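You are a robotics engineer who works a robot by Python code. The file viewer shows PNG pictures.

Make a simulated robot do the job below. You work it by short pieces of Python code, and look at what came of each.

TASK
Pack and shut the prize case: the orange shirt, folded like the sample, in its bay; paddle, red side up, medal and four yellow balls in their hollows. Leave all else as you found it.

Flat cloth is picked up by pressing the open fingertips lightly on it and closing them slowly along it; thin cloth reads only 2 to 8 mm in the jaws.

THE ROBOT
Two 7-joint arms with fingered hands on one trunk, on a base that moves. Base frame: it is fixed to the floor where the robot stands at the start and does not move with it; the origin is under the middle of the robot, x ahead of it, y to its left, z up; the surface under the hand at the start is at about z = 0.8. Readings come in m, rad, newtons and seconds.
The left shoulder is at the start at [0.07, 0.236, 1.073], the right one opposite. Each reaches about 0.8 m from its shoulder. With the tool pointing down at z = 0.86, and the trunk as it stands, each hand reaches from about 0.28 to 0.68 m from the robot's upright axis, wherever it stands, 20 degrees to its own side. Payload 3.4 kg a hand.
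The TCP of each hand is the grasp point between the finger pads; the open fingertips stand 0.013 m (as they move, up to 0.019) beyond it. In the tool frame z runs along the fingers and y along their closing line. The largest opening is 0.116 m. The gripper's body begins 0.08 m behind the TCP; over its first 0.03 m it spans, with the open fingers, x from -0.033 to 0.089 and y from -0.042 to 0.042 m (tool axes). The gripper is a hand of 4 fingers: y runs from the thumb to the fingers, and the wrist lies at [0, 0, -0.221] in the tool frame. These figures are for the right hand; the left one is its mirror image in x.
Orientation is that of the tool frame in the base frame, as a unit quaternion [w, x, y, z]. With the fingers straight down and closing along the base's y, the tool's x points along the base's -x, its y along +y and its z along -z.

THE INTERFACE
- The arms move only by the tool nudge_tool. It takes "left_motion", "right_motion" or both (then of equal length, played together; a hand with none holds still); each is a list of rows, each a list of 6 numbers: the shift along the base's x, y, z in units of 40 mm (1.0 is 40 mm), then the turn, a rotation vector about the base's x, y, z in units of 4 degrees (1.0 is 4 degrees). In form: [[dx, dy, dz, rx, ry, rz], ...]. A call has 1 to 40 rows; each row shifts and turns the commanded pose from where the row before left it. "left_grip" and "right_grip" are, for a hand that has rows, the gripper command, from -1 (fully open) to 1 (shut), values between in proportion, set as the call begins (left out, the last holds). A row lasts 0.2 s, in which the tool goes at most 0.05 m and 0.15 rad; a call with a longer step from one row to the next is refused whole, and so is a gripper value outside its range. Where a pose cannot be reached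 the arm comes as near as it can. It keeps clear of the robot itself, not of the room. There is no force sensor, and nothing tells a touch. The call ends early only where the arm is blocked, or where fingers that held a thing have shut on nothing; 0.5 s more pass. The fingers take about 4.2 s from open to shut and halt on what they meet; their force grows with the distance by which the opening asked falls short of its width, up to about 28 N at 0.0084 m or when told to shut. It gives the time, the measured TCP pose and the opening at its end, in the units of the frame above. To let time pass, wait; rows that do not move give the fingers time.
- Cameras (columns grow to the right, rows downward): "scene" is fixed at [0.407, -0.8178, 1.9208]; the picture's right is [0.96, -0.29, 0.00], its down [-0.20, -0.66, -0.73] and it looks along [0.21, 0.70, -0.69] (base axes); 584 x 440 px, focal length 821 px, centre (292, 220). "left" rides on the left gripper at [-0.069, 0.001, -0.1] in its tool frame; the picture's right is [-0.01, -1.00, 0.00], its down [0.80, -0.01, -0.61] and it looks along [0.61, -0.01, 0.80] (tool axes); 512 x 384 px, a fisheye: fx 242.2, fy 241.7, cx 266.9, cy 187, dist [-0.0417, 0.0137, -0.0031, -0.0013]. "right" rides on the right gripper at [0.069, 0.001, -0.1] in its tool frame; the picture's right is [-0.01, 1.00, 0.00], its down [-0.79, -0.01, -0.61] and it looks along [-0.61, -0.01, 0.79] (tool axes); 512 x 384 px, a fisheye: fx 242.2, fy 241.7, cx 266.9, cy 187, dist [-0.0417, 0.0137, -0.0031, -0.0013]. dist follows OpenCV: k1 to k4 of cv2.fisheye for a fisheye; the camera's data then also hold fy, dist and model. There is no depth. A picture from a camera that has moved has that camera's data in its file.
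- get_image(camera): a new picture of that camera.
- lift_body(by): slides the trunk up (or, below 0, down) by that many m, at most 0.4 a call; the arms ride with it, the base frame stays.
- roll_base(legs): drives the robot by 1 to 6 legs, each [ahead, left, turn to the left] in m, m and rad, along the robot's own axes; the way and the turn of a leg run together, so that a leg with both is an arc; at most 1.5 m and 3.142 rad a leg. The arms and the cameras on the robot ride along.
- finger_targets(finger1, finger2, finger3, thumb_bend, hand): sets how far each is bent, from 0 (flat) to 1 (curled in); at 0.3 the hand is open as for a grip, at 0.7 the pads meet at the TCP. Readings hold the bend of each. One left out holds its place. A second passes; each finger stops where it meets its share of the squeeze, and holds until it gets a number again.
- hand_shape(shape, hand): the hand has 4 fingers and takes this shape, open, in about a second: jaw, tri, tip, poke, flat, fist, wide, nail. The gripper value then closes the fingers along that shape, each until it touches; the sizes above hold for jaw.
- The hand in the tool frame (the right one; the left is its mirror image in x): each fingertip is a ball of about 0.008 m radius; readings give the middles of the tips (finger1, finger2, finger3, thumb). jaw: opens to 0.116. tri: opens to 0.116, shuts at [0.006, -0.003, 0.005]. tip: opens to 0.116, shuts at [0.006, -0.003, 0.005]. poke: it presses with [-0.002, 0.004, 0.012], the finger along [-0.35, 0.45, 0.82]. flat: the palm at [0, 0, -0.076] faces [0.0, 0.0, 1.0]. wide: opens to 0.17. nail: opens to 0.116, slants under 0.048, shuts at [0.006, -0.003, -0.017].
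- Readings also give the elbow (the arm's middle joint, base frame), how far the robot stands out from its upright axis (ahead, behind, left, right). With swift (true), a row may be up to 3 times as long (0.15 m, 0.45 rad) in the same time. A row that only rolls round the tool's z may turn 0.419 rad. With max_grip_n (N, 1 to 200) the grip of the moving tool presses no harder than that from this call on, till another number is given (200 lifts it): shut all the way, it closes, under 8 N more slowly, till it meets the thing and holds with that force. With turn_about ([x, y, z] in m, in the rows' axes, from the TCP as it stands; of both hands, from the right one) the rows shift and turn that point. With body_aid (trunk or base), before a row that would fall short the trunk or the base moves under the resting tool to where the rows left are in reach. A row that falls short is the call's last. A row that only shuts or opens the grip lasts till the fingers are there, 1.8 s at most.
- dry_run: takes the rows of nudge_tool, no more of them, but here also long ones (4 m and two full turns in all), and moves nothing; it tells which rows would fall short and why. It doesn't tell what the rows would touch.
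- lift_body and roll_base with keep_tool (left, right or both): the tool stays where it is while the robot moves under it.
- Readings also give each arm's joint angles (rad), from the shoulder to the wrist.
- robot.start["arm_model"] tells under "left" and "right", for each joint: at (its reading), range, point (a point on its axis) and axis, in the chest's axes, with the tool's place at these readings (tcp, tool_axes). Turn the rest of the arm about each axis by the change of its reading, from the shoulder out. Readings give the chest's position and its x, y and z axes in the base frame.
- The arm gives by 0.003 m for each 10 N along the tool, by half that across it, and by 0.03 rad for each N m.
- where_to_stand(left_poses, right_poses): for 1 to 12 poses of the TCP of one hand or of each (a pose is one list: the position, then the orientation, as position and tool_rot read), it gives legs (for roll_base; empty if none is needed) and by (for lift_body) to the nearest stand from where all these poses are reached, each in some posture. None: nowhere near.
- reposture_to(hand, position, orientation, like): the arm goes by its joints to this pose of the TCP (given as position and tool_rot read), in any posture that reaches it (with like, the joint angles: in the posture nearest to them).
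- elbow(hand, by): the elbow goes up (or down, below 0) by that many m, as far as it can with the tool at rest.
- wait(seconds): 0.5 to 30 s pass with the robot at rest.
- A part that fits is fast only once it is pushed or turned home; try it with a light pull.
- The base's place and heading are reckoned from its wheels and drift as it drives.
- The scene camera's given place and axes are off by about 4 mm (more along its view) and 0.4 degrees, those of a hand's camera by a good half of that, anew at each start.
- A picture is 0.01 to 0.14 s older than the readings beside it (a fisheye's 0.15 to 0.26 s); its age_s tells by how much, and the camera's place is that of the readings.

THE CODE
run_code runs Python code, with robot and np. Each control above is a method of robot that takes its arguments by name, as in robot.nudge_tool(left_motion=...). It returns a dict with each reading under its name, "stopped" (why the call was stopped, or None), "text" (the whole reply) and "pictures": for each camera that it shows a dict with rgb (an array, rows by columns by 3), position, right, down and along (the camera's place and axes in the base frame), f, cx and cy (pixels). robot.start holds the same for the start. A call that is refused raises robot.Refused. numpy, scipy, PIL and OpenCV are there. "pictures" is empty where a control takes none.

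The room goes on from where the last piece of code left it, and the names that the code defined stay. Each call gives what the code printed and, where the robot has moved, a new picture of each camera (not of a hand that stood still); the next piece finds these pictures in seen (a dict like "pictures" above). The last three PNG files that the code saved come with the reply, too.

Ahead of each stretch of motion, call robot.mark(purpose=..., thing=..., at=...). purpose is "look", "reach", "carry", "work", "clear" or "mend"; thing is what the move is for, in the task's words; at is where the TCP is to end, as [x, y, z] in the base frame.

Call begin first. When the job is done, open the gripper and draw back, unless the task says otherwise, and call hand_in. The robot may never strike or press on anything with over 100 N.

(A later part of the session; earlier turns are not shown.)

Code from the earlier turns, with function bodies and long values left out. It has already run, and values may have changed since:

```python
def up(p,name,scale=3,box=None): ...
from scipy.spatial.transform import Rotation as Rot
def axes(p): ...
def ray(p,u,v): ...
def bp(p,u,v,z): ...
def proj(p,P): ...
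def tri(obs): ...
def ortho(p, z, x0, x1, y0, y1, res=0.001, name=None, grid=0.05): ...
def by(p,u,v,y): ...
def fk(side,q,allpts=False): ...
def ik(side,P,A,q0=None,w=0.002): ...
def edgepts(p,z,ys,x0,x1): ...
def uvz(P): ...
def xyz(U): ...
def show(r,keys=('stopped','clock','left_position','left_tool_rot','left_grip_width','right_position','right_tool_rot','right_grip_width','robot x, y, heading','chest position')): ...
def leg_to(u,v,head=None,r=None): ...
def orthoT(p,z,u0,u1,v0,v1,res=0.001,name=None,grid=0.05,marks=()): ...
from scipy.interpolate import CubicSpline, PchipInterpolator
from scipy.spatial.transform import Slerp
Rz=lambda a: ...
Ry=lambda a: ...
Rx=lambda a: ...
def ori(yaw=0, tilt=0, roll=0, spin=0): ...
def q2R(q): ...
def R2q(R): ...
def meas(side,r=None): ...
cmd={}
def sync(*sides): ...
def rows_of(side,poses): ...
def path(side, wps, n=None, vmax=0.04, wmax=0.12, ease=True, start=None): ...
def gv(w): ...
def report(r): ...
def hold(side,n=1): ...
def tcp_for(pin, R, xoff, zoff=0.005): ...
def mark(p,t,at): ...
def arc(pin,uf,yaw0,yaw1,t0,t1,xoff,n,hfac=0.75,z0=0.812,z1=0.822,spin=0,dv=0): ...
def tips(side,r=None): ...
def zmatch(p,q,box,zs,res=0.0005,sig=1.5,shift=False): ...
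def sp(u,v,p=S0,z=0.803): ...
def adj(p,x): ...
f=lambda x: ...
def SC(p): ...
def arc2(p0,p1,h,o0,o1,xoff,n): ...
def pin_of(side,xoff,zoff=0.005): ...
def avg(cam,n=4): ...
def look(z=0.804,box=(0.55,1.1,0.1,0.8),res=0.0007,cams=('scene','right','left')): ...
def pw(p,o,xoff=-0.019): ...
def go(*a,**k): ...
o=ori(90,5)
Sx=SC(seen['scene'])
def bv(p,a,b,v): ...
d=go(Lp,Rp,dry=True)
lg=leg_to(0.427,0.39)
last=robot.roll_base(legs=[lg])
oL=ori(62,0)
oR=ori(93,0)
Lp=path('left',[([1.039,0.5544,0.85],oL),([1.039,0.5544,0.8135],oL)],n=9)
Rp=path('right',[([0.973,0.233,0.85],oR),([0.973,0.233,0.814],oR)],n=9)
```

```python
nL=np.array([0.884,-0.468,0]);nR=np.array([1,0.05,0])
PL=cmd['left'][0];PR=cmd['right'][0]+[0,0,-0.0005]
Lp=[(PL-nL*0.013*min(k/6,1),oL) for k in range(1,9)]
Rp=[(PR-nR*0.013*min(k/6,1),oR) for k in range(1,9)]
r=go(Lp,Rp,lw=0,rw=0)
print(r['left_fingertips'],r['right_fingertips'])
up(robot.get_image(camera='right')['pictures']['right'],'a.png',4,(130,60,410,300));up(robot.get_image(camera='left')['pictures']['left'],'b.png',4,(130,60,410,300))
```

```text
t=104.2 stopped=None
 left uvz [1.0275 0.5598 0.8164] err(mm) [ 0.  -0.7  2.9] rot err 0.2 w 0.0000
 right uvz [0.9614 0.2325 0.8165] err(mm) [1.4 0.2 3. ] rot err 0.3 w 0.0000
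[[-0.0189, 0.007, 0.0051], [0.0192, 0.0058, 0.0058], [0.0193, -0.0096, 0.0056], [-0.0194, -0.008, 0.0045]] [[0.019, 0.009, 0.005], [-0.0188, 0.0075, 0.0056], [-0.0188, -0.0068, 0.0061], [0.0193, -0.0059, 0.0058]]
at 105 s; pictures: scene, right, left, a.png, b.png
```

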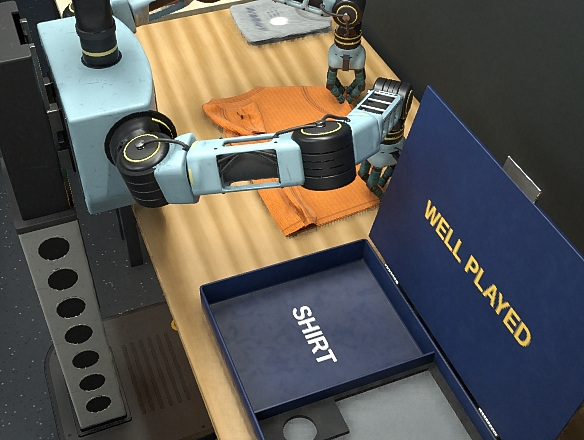

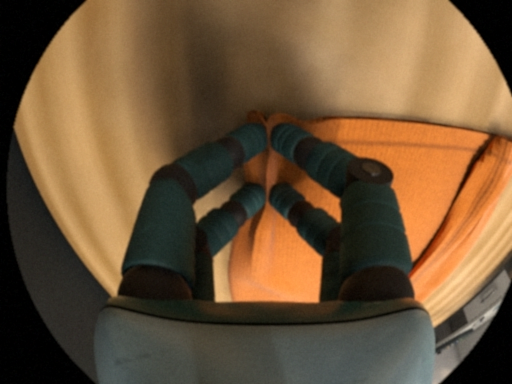

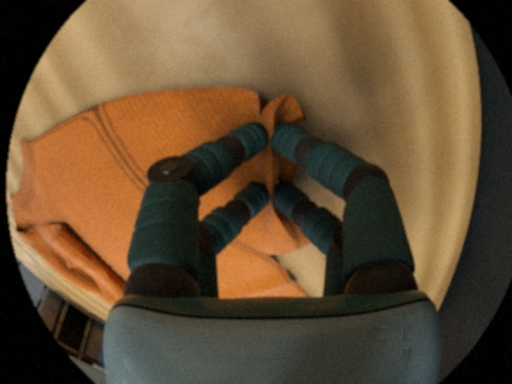

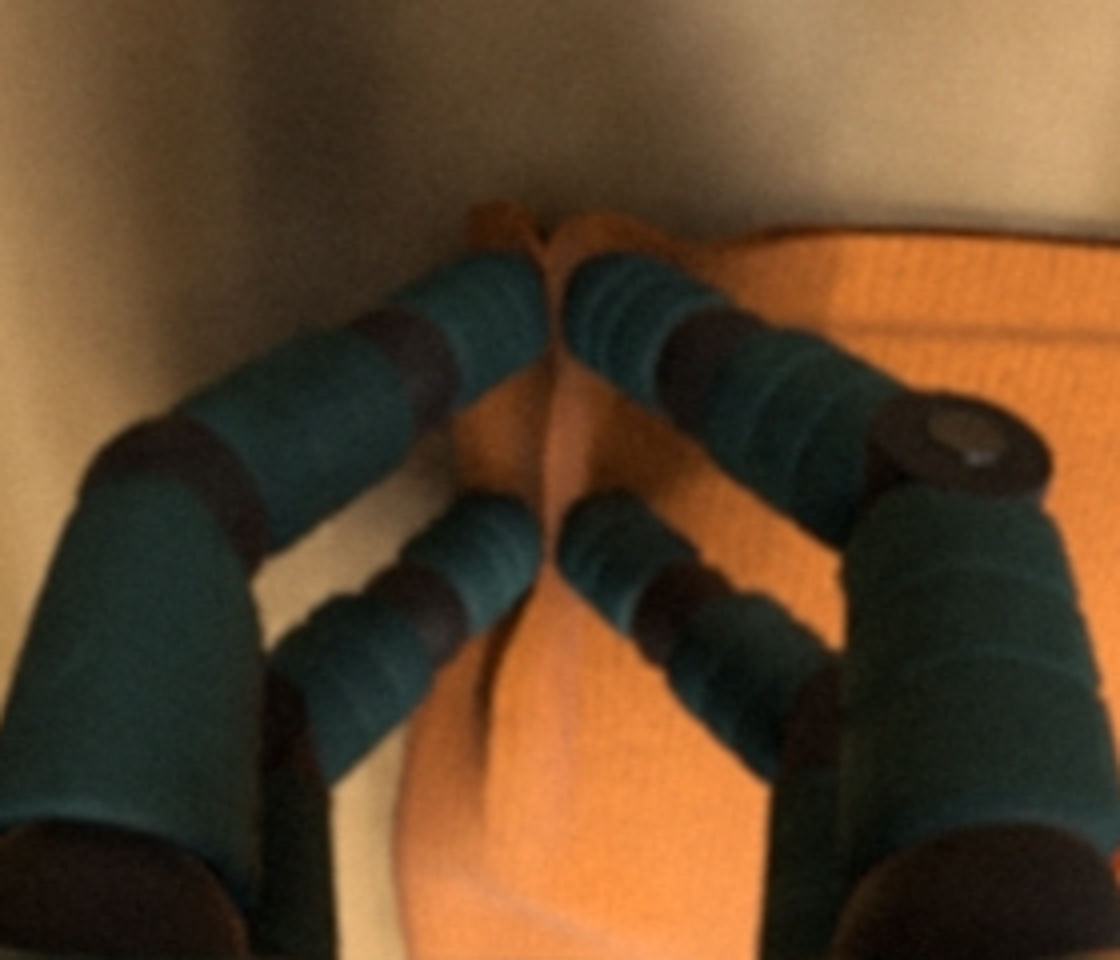

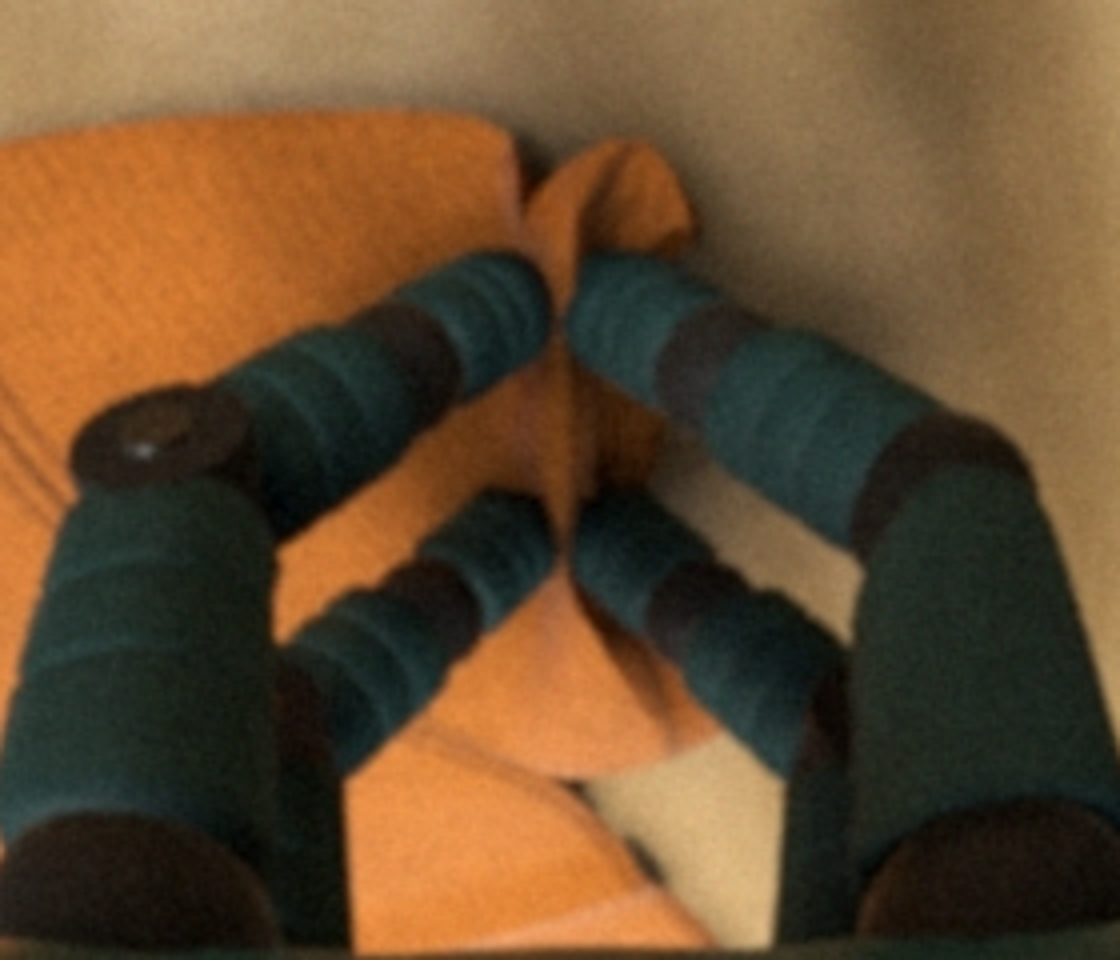

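```python
def hw(u,v,h,o): return (tcp_for([u,v,0.802+h],o,0.0),o)
def timed(side,wps,ts,n):
    P0,R0_=cmd[side];t=np.r_[0,ts]
    f=PchipInterpolator(t,np.array([P0]+[w[0] for w in wps]));sl=Slerp(t,Rot.from_matrix([R0_]+[w[1] for w in wps]))
    s_=np.arange(1,n+1)/n;a=0.15;v=1/(1-a)
    s_=np.where(s_<a,v*s_**2/(2*a),np.where(s_>1-a,1-v*(1-s_)**2/(2*a),v*(s_-a/2)))*t[-1]
    return [(f(x),sl(min(x,t[-1])).as_matrix()) for x in s_]
ts=[0.08,0.26,0.46,0.62,0.83,1.0]
Lw=[hw(1.018,0.56,0.02,ori(64)),hw(0.98,0.558,0.056,Rx(10)@ori(73)),hw(0.93,0.555,0.10,Rx(18)@ori(87)),hw(0.885,0.552,0.102,Rx(18)@ori(98)),hw(0.835,0.549,0.058,Rx(10)@ori(113)),hw(0.803,0.547,0.031,ori(123))]
Rw=[hw(0.957,0.2325,0.014,oR),hw(0.945,0.232,0.024,oR),hw(0.927,0.231,0.038,oR),hw(0.913,0.23,0.036,oR),hw(0.90,0.229,0.025,oR),hw(0.892,0.2285,0.018,oR)]
Lp=timed('left',Lw,ts,26);Rp=timed('right',Rw,ts,26)
d=go(Lp,Rp,dry=True)
if 'every row is in reach' in d['text']:
    mark('work','orange shirt, fold the far side in',Lp[-1][0])
    r=go(Lp,Rp)
    look(z=0.805,box=(0.66,1.06,0.14,0.74),res=0.0005)
```

```text
every row is in reach
left fingertips at the last pose, as now bent (base frame): [[0.737, 0.623, 0.832], [0.761, 0.594, 0.831], [0.773, 0.603, 0.831], [0.749, 0.633, 0.832]]
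right fingertips at the last pose, as now bent (base frame): [[0.864, 0.283, 0.819], [0.859, 0.321, 0.818], [0.874, 0.323, 0.818], [0.879, 0.285, 0.818]]
t=111.9 stopped=None
 left uvz [0.8032 0.5469 0.8378] err(mm) [ 0.2 -0.1 -0.2] rot err 0.3 w 0.0000
 right uvz [0.8928 0.229  0.8249] err(mm) [ 0.8  0.5 -0.1] rot err 0.2 w 0.0000
at 114 s; pictures: scene, right, left, a.png, b.png, c.png
```

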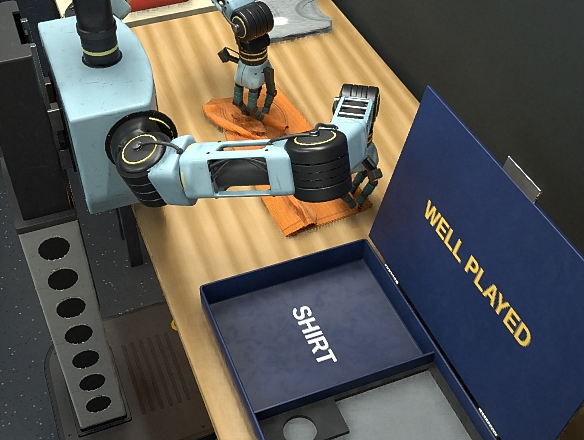

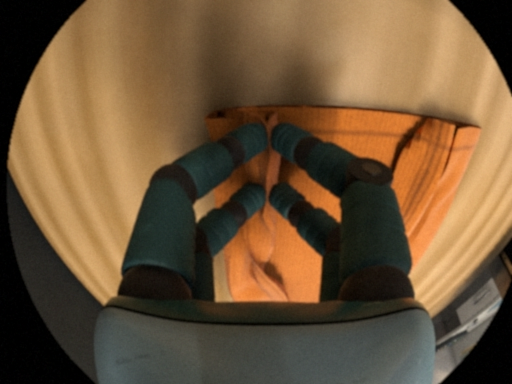

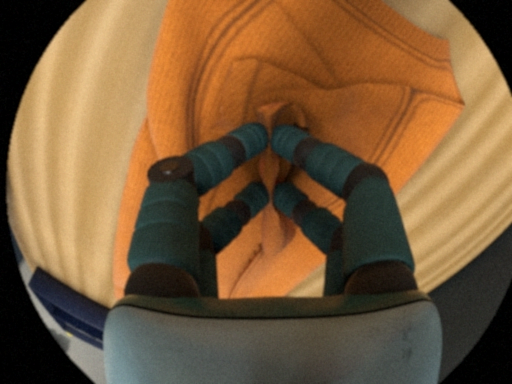

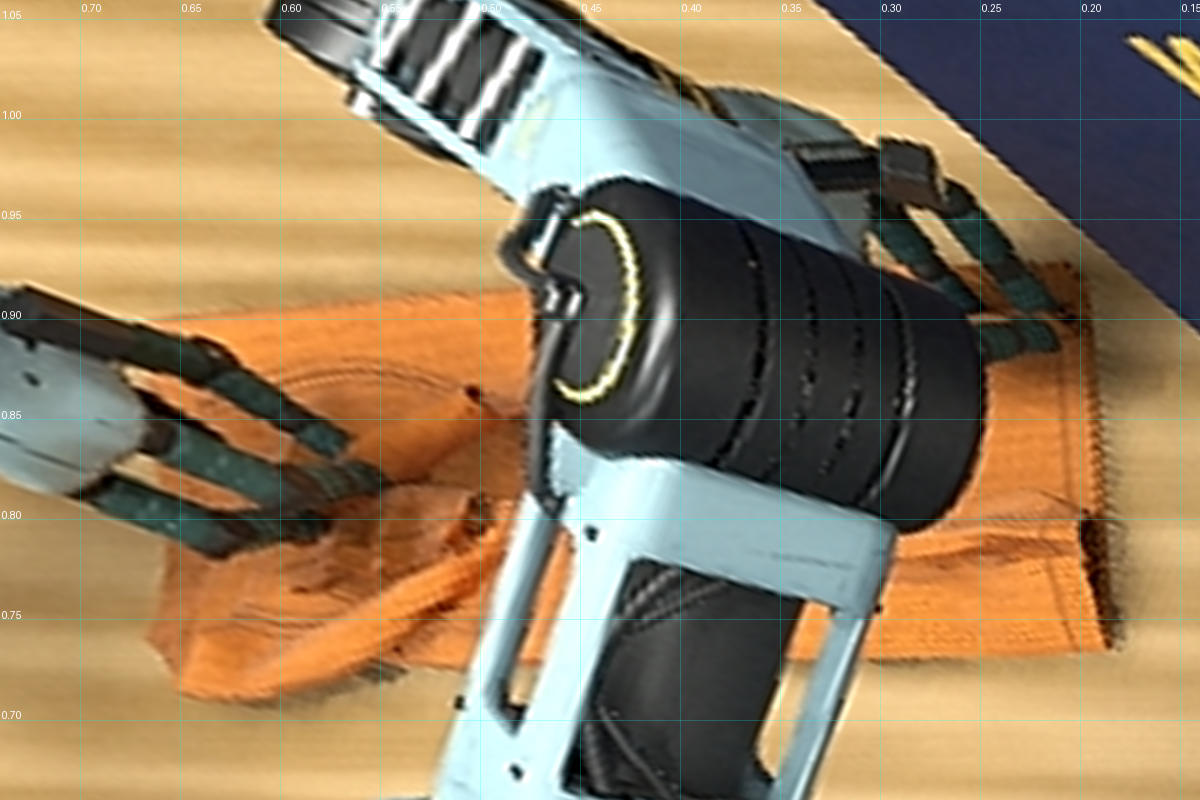

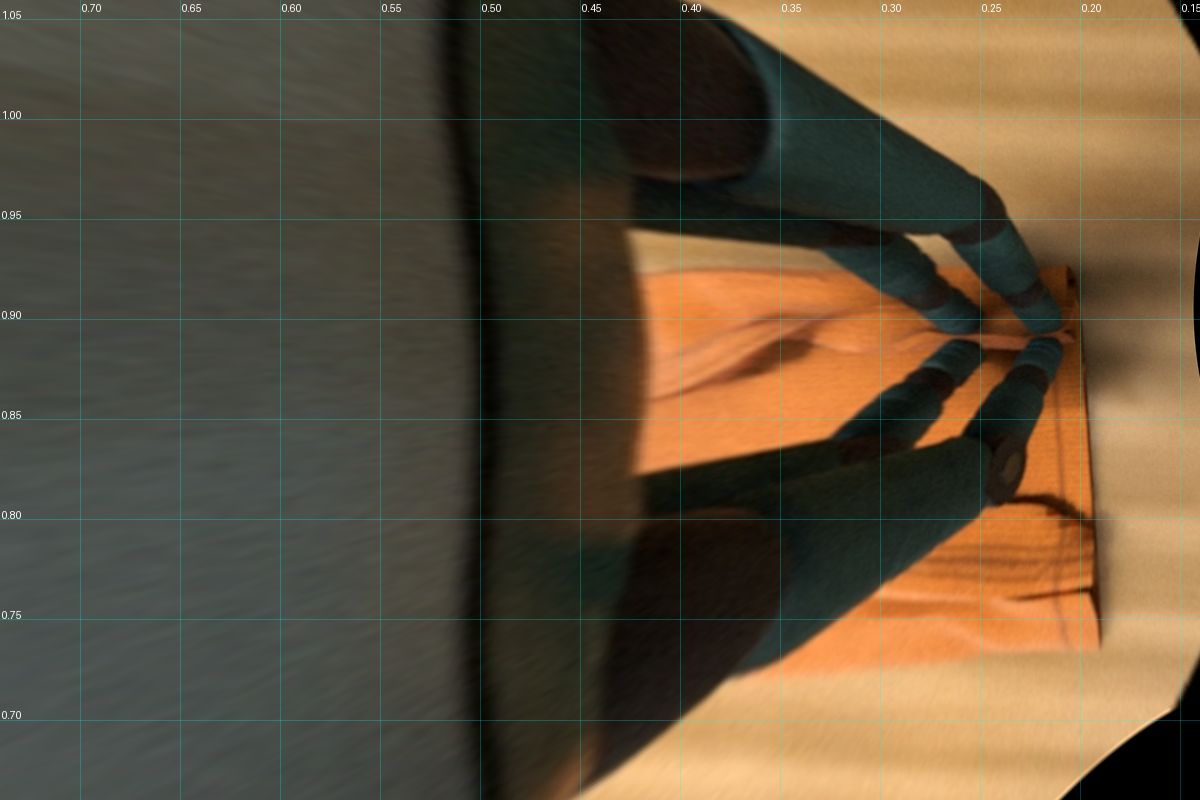

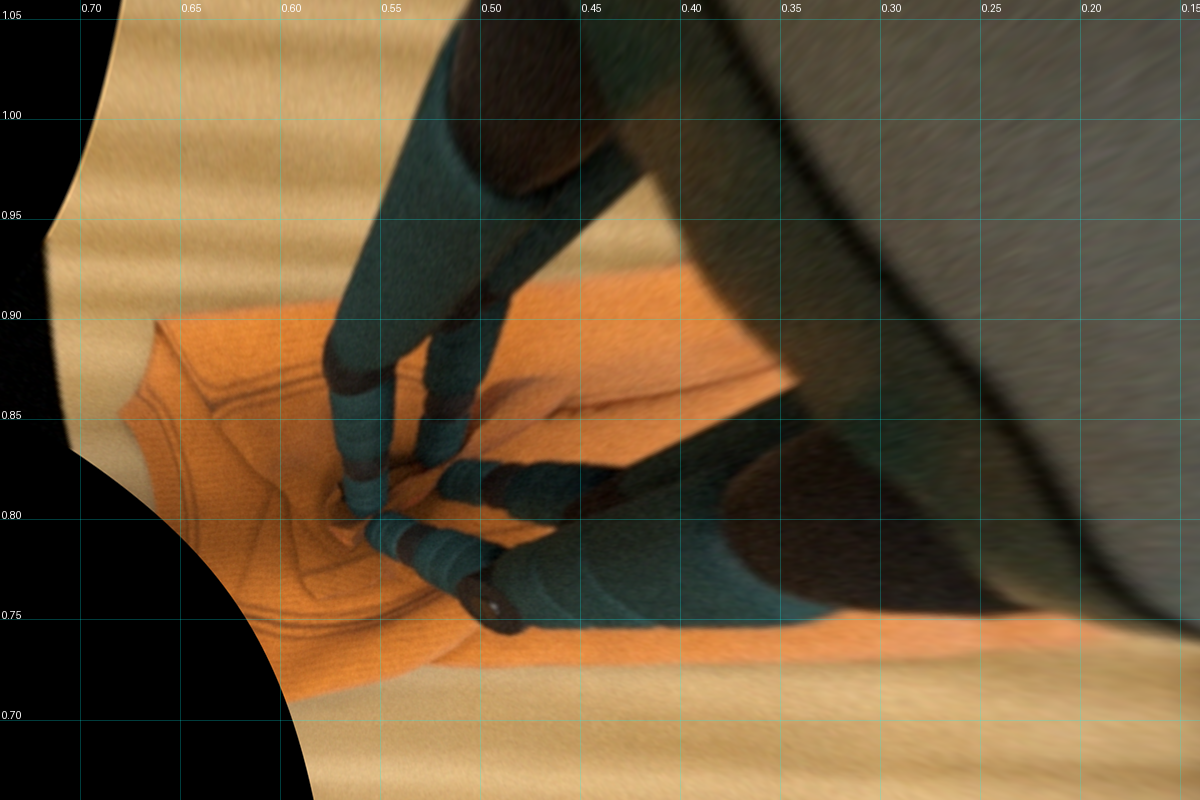

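```python
mark('clear','orange shirt, far flap',[0.76,0.52,0.90])
oL=ori(123);nL=np.array([0.84,0.545,0])
PL=cmd['left'][0];PR=cmd['right'][0]
Lp=timed('left',[(PL-nL*0.012+[0,0,-0.002],oL),(PL-nL*0.06+[0,0,-0.002],oL),(PL-nL*0.07+[0,0,0.02],oL),(PL-nL*0.07+[0,0.01,0.07],ori(115))],[0.3,0.7,0.83,1],18)
Rp=timed('right',[(PR+[-0.012,0,0],oR),(PR+[-0.058,0,0],oR),(PR+[-0.068,0,0.02],oR),(PR+[-0.07,0.01,0.08],ori(85))],[0.3,0.7,0.83,1],18)
r=go(Lp,Rp,lw=0.022,rw=0.022)
look(z=0.808,box=(0.66,1.0,0.14,0.74),res=0.0005)
```

```text
t=119.6 stopped=None
 left uvz [0.7442 0.5188 0.9081] err(mm) [ 0.  -0.   0.1] rot err 0.1 w 0.0222
 right uvz [0.8228 0.239  0.9047] err(mm) [ 0.8  0.5 -0.3] rot err 0.2 w 0.0209
at 120 s; pictures: scene, right, left, a.png, b.png, c.png
```

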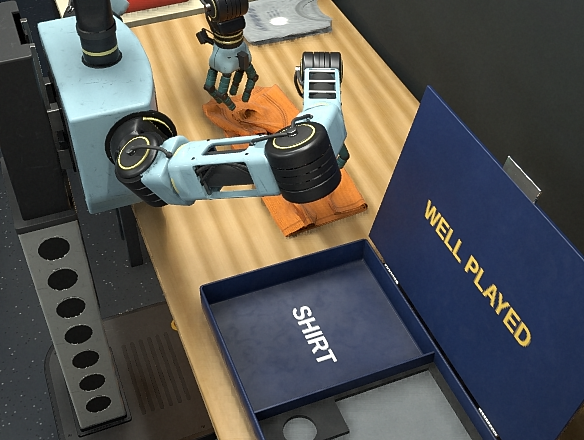

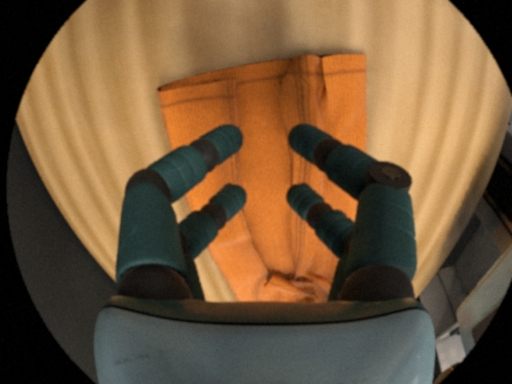

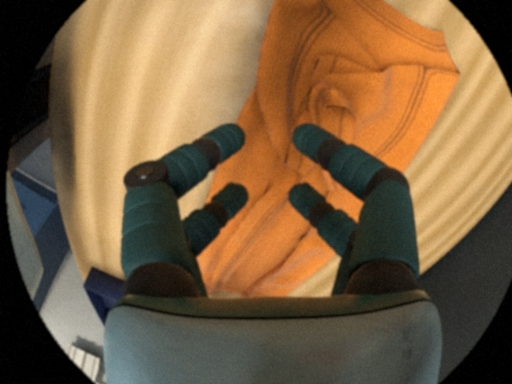

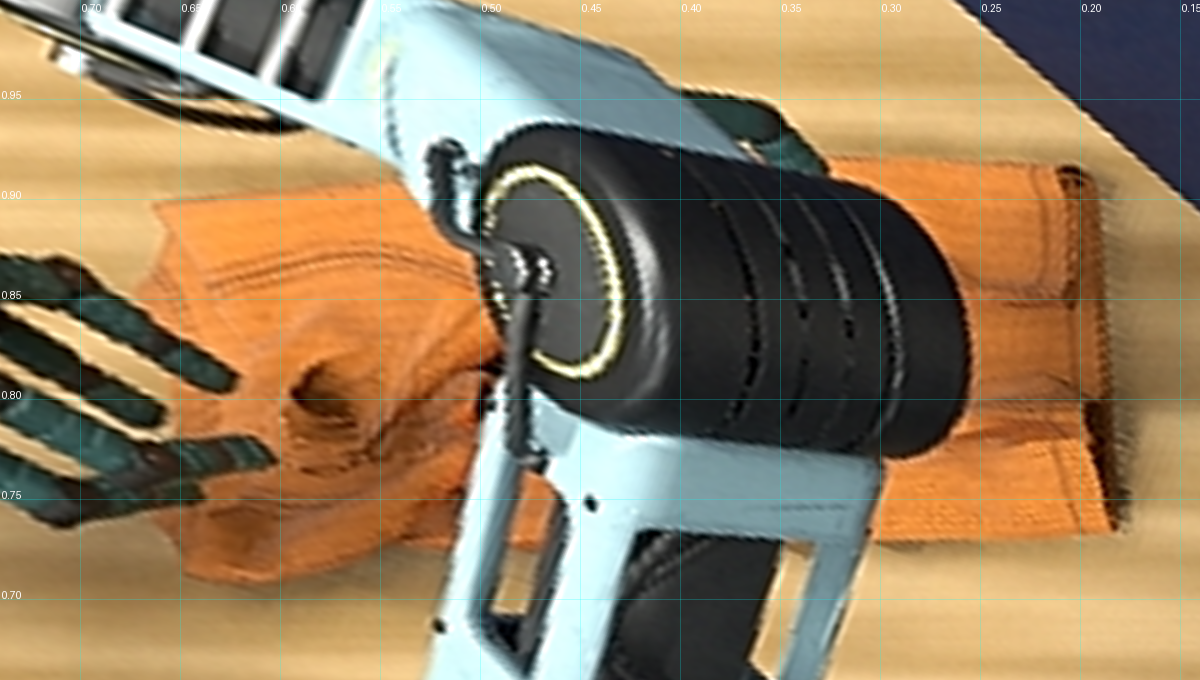

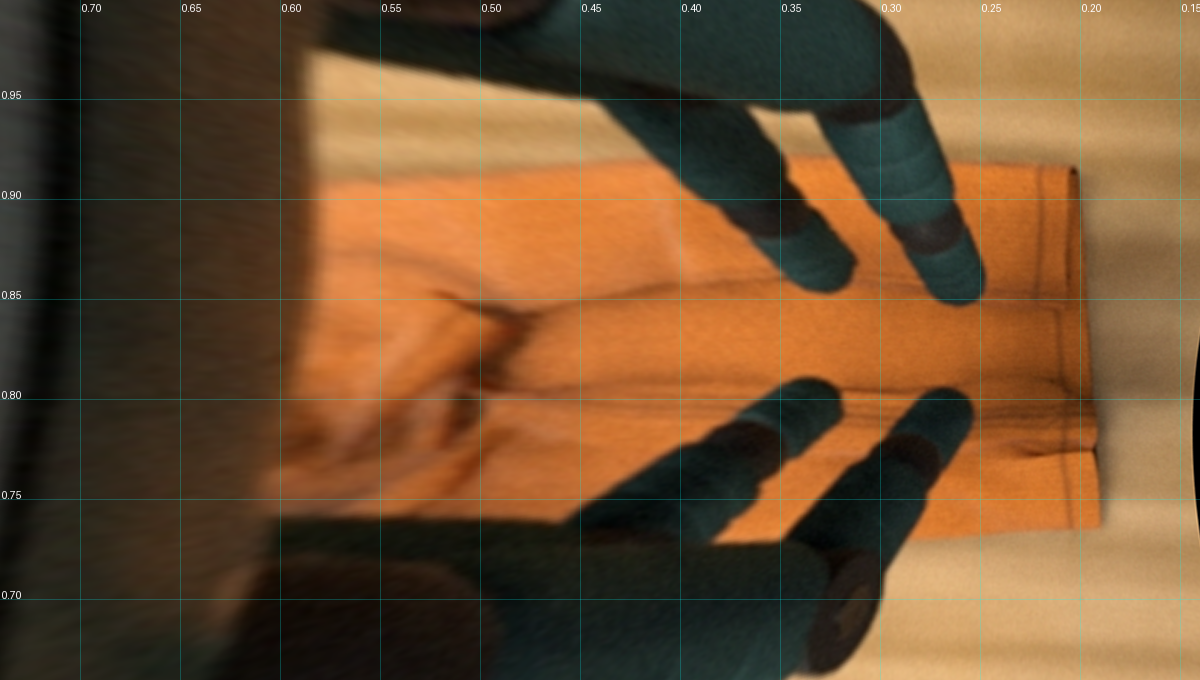

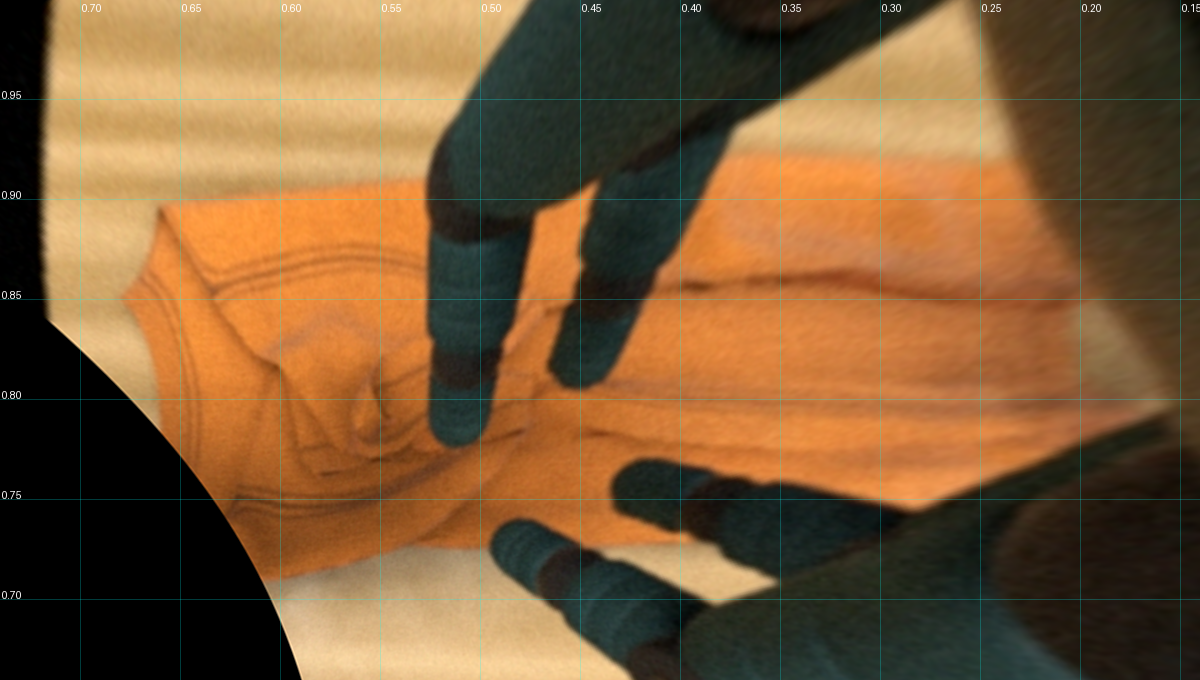

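```python
mark('reach','orange shirt, hem corners',[0.908,0.242,0.819])
lg=leg_to(0.427,0.30);print(lg)
last=robot.roll_base(legs=[lg]);sync();report(last)
Lp=path('left',[([0.85,0.36,0.915],ori(60)),([0.908,0.242,0.86],ori(3))],n=19,wmax=0.14)
Rp=path('right',[([0.765,0.19,0.90],ori(45)),([0.745,0.234,0.86],ori(3))],n=15,wmax=0.14)
Rp=Rp+[Rp[-1]]*4
ex=[([0.908-0.02*k/8,0.242+0.28*k/8,0.93],ori(3)) for k in range(1,9)];exr=[([0.745-0.02*k/8,0.234+0.28*k/8,0.93],ori(3)) for k in range(1,9)]
d=go(Lp+ex,Rp+exr,dry=True)
```

```text
[0.0028858942077740024, -0.09233826916135554, 0.0016484687217249716]
t=121.4 stopped=None
 left uvz [0.7468 0.4279 0.9077] err(mm) [0. 0. 0.] rot err 0.0 w 0.0222
 right uvz [0.825  0.148  0.9048] err(mm) [0. 0. 0.] rot err 0.0 w 0.0209
right hand would fall short: row 26, 27 (row 26: the arm would meet the robot's body; short by 0.035 m and 0.0 rad; no clear posture reaches the last pose from here; it does with the base 0.071 m ahead and 0.071 to the left; it does with the tool turned by [0.419, -0.314, 0.0] rad about the base axes; with body_aid the robot looks for a place from which the rows are in reach)
left fingertips at the last pose, as now bent (base frame): [[0.857, 0.616, 0.925], [0.819, 0.611, 0.926], [0.824, 0.573, 0.925], [0.862, 0.579, 0.925]]
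right fingertips at the last pose, as now bent (base frame): [[0.657, 0.59, 0.925], [0.694, 0.595, 0.925], [0.7, 0.557, 0.925], [0.662, 0.552, 0.925]]
at 121 s; pictures: scene, right, left
```

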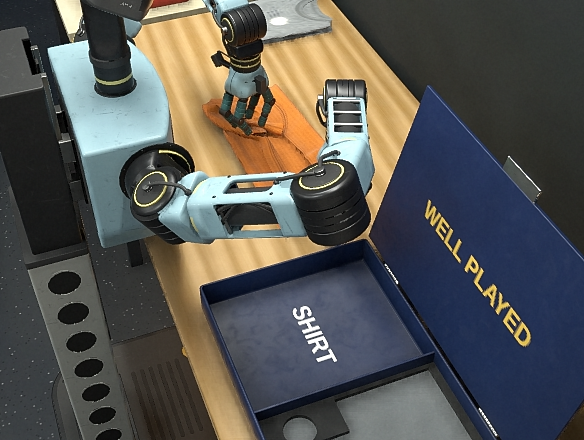

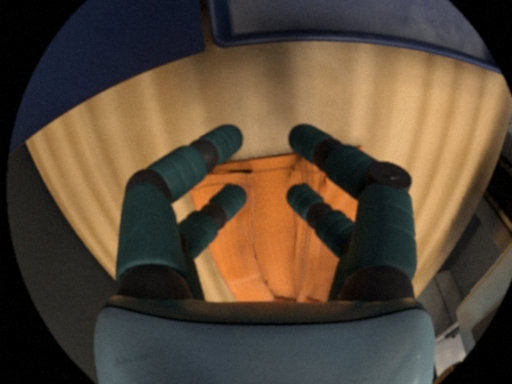

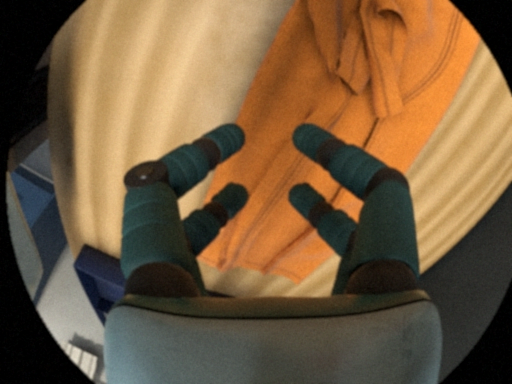

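```python
r=go(Lp,Rp,lw=0.04,rw=0.04)
print(tips('left'),tips('right'),sep='\n')
mk=np.r_[tips('left'),tips('right')]
orthoT(robot.get_image(camera='left')['pictures']['left'],0.806,0.68,0.98,0.14,0.44,0.0004,'a.png',0.02,marks=mk)
orthoT(robot.get_image(camera='right')['pictures']['right'],0.806,0.68,0.98,0.14,0.44,0.0004,'b.png',0.02,marks=mk);
orthoT(SC(robot.get_image(camera='scene')['pictures']['scene']),0.806,0.66,1.0,0.14,0.74,0.0005,'c.png');
```

```text
t=125.7 stopped=None
 left uvz [0.9076 0.2411 0.8601] err(mm) [-0.4 -0.9  0.1] rot err 0.1 w 0.0396
 right uvz [0.7451 0.2331 0.8599] err(mm) [ 0.1 -0.9 -0.1] rot err 0.3 w 0.0387
[[0.9243 0.2703 0.8554]
 [0.887  0.2681 0.8551]
 [0.8899 0.2119 0.8543]
 [0.9271 0.2144 0.8555]]
[[0.7248 0.2591 0.8559]
 [0.7623 0.2618 0.8552]
 [0.7662 0.206  0.8547]
 [0.7288 0.2044 0.855 ]]
at 126 s; pictures: scene, right, left, a.png, b.png, c.png
```

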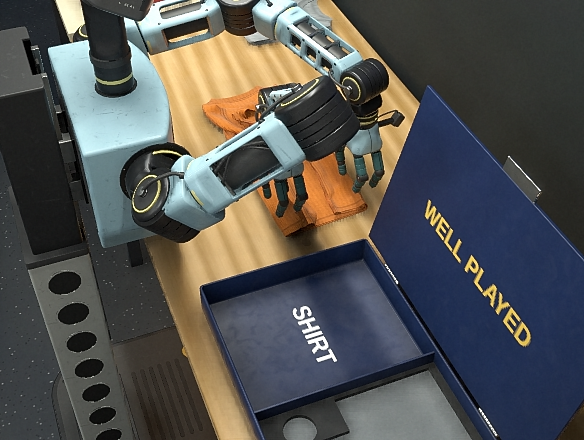

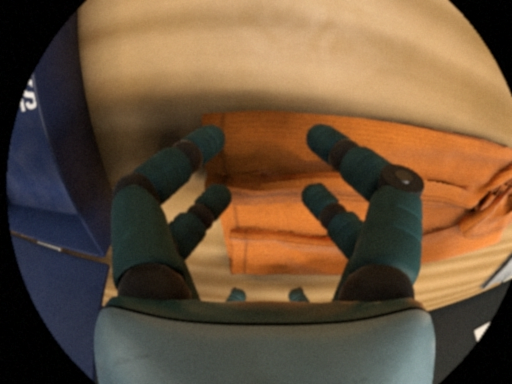

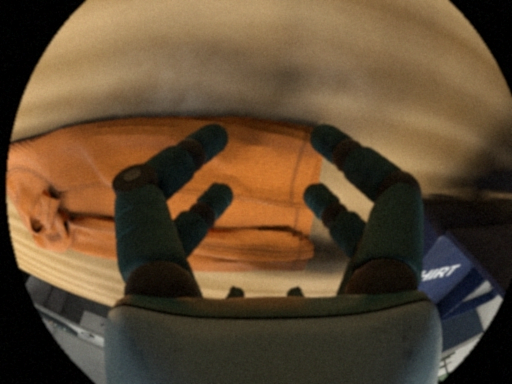

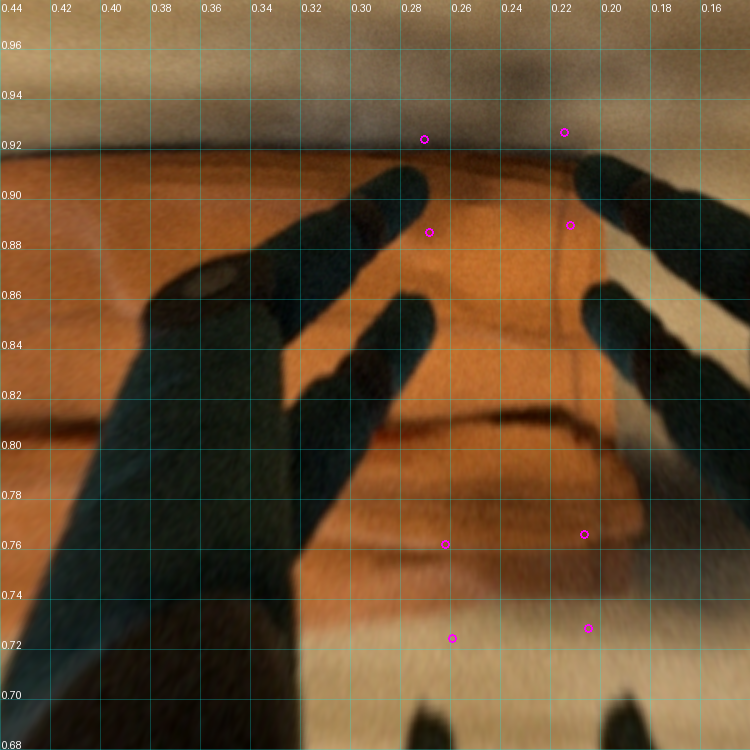

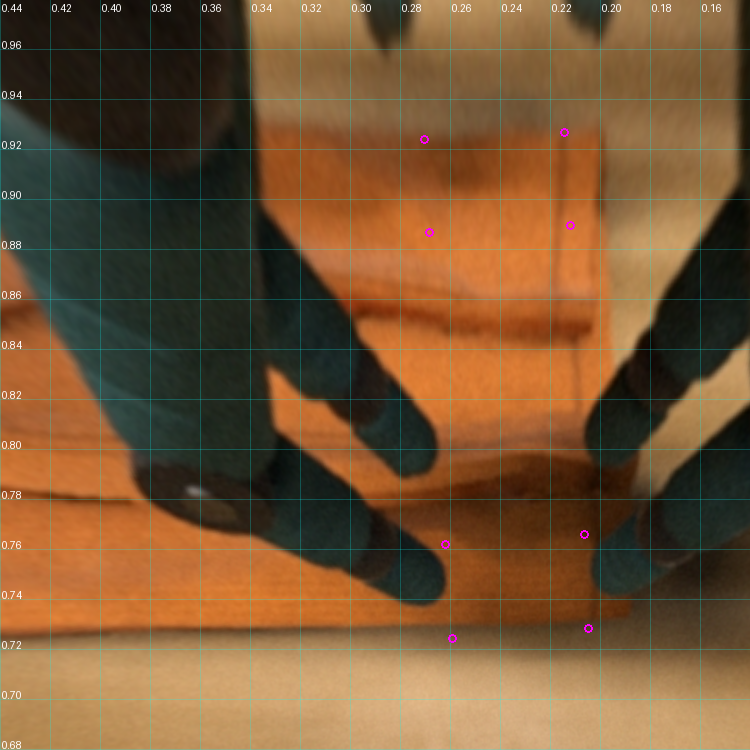

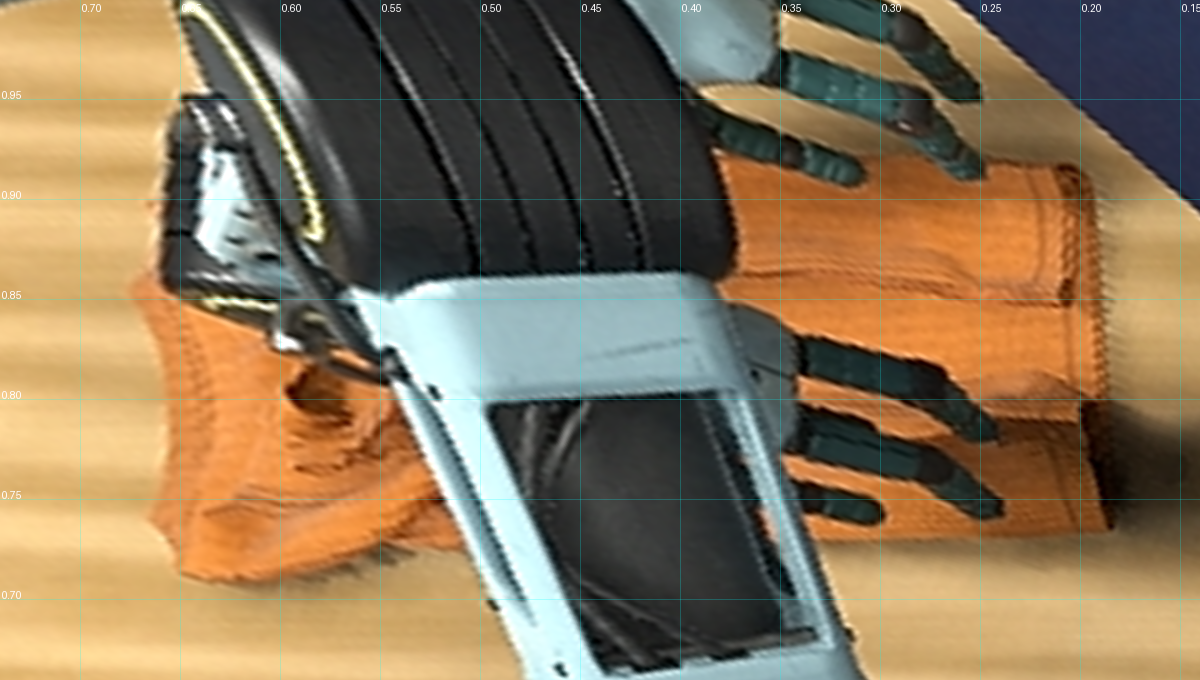

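```python
sync()
o3=ori(3)
r=go(path('left',[([0.910,0.241,0.8155],o3)],n=6),path('right',[([0.741,0.229,0.8155],o3)],n=6))
PL=cmd['left'][0];PR=cmd['right'][0];nv=np.array([-0.05,1,0])
Lp=[(PL+nv*0.017*min(k/7,1),o3) for k in range(1,10)]
Rp=[(PR+nv*0.017*min(k/7,1),o3) for k in range(1,10)]
r=go(Lp,Rp,lw=0,rw=0)
print(r['left_fingertips'],r['right_fingertips'])
up(robot.get_image(camera='right')['pictures']['right'],'a.png',4,(130,60,410,300));up(robot.get_image(camera='left')['pictures']['left'],'b.png',4,(130,60,410,300))
up(robot.get_image(camera='scene')['pictures']['scene'],'c.png',8,(250,150,400,260))
```

```text
t=127.3 stopped=None
 left uvz [0.9103 0.2408 0.817 ] err(mm) [ 0.3 -0.2  1.5] rot err 0.1 w 0.0398
 right uvz [0.7409 0.2298 0.8174] err(mm) [-0.1  0.8  1.9] rot err 0.4 w 0.0389
t=129.8 stopped=None
 left uvz [0.9096 0.2583 0.8157] err(mm) [0.4 0.3 0.2] rot err 0.1 w 0.0000
 right uvz [0.7405 0.247  0.817 ] err(mm) [0.4 1.  1.5] rot err 0.4 w 0.0000
[[-0.0191, 0.0081, 0.0059], [0.0189, 0.0089, 0.0023], [0.0188, -0.0091, 0.0024], [-0.0194, -0.0019, 0.0058]] [[0.0189, 0.0079, 0.0058], [-0.0195, 0.0021, 0.0027], [-0.0193, -0.0138, 0.0038], [0.0179, -0.0026, 0.005]]
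at 130 s; pictures: scene, right, left, a.png, b.png, c.png
```

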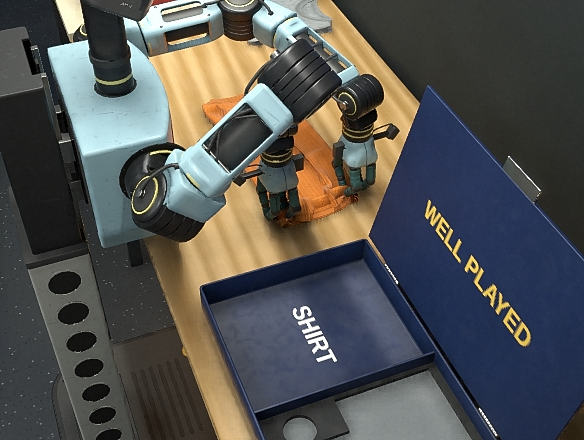

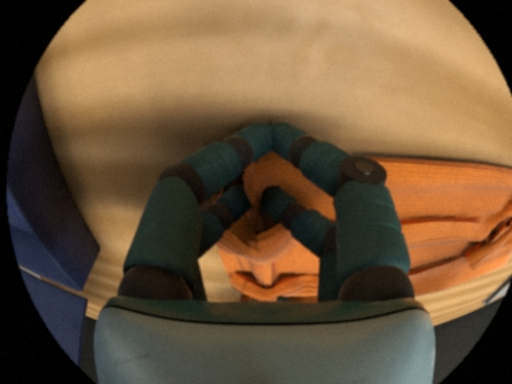

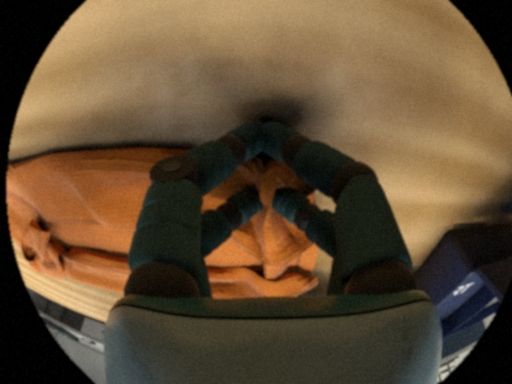

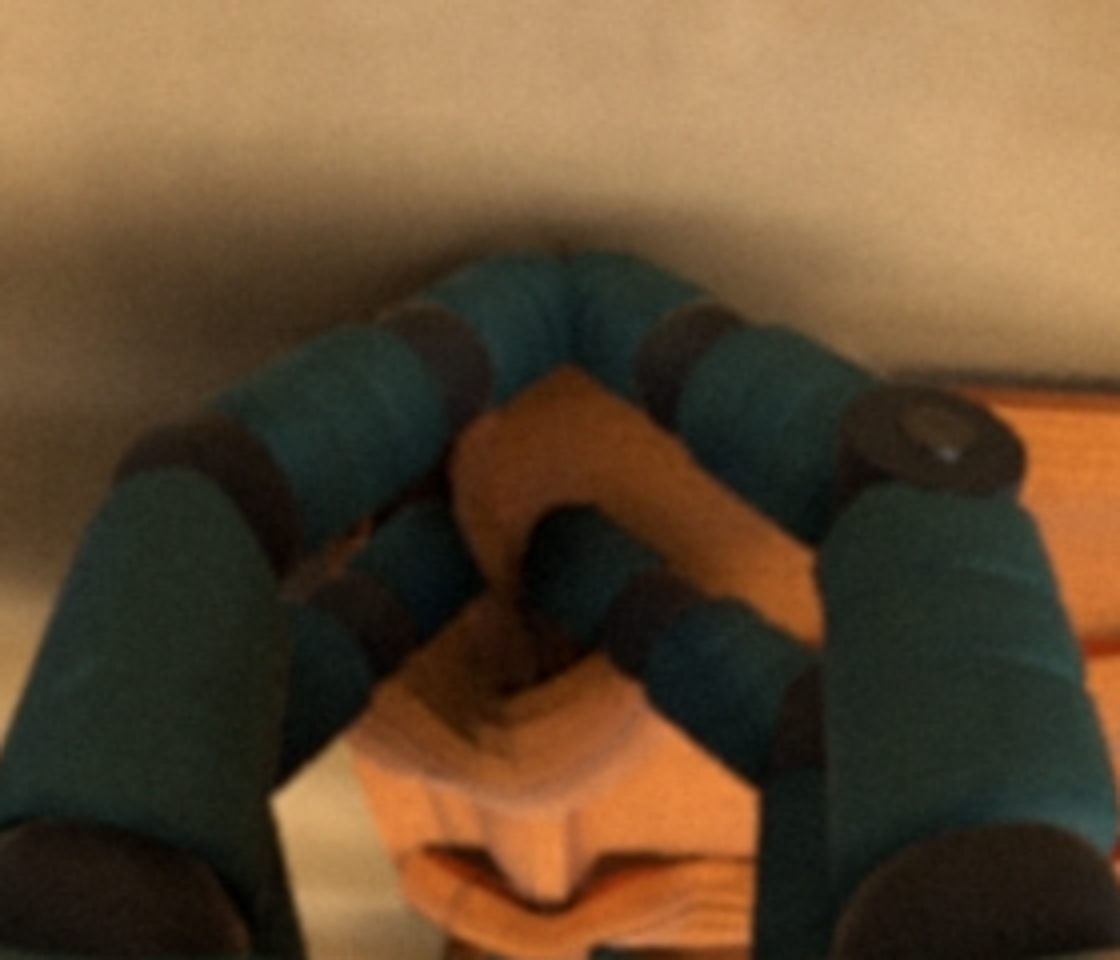

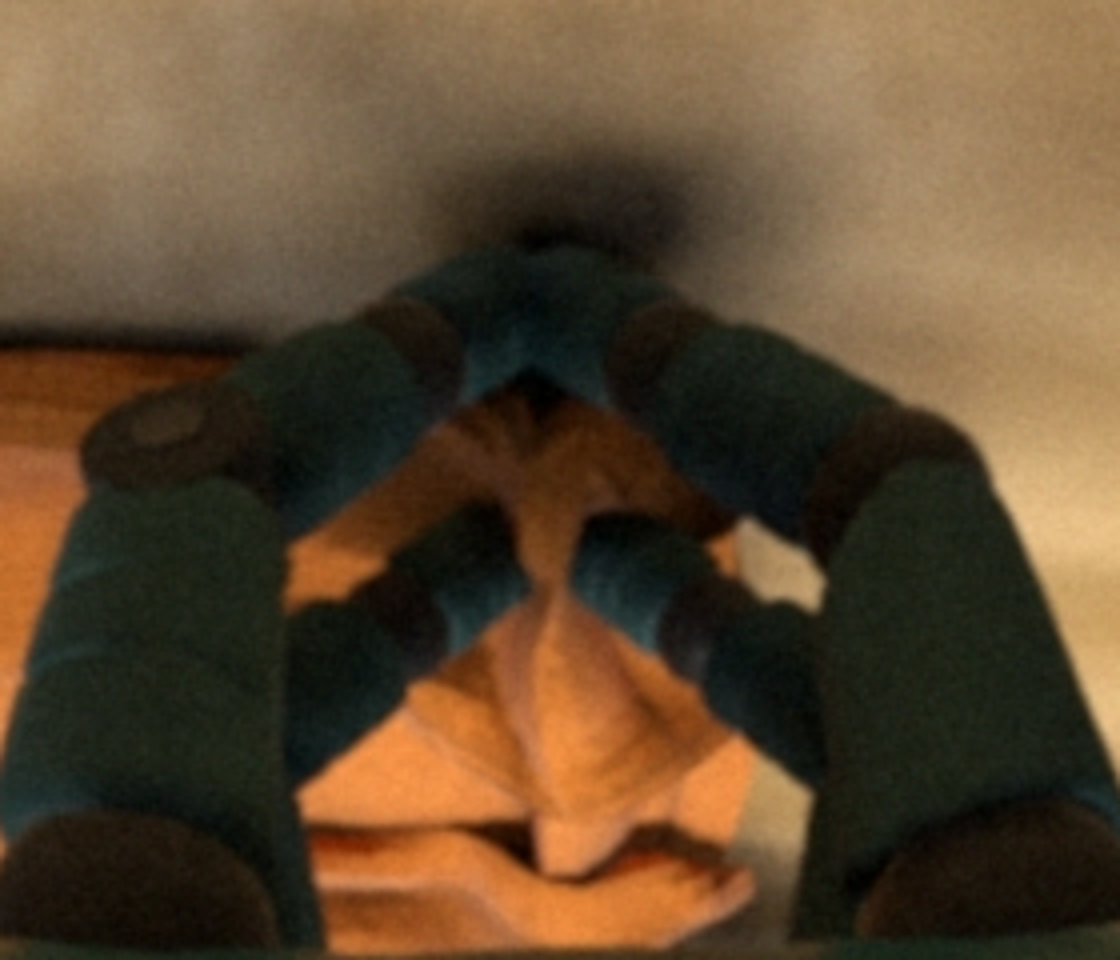

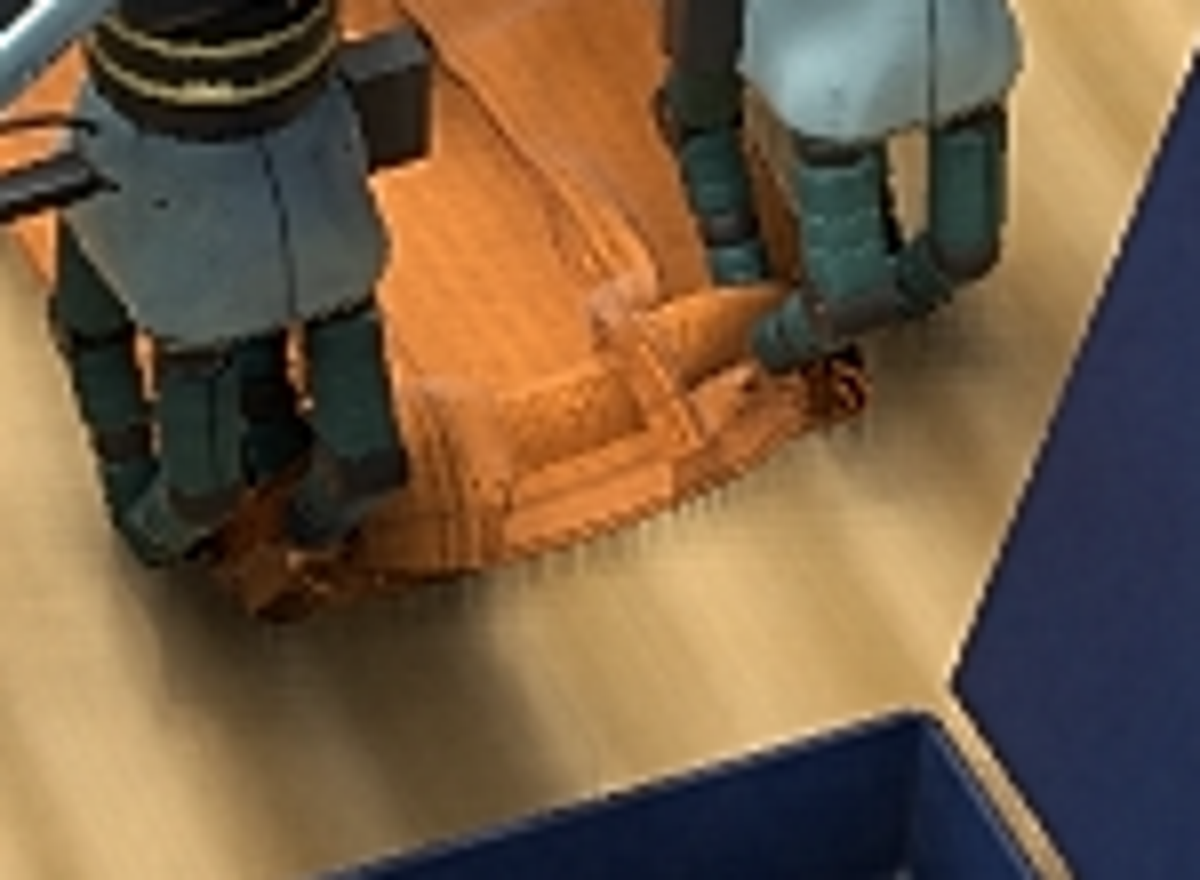

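```python
ts=[0.12,0.5,1.0]
Lw=[hw(0.909,0.272,0.022,o3),hw(0.905,0.340,0.085,o3),hw(0.900,0.430,0.166,o3)]
Rw=[hw(0.740,0.261,0.022,o3),hw(0.736,0.329,0.085,o3),hw(0.731,0.420,0.166,o3)]
Lp=timed('left',Lw,ts,15);Rp=timed('right',Rw,ts,15)
d=go(Lp,Rp,dry=True)
if 'every row is in reach' in d['text']:
    mark('work','orange shirt, fold the hem up to the collar',[0.89,0.596,0.842])
    r=go(Lp,Rp)
    up(robot.get_image(camera='scene')['pictures']['scene'],'c.png',5,(170,20,400,240))
```

```text
every row is in reach
left fingertips at the last pose, as now bent (base frame): [[0.879, 0.515, 0.967], [0.841, 0.511, 0.971], [0.844, 0.493, 0.971], [0.88, 0.506, 0.969]]
right fingertips at the last pose, as now bent (base frame): [[0.672, 0.486, 0.967], [0.711, 0.486, 0.97], [0.713, 0.47, 0.97], [0.675, 0.477, 0.968]]
t=134.1 stopped=None
 left uvz [0.9004 0.4305 0.9729] err(mm) [ 0.4  0.5 -0.1] rot err 0.4 w 0.0000
 right uvz [0.7308 0.4205 0.9729] err(mm) [-0.2  0.5 -0.1] rot err 0.4 w 0.0000
at 135 s; pictures: scene, right, left, c.png
```

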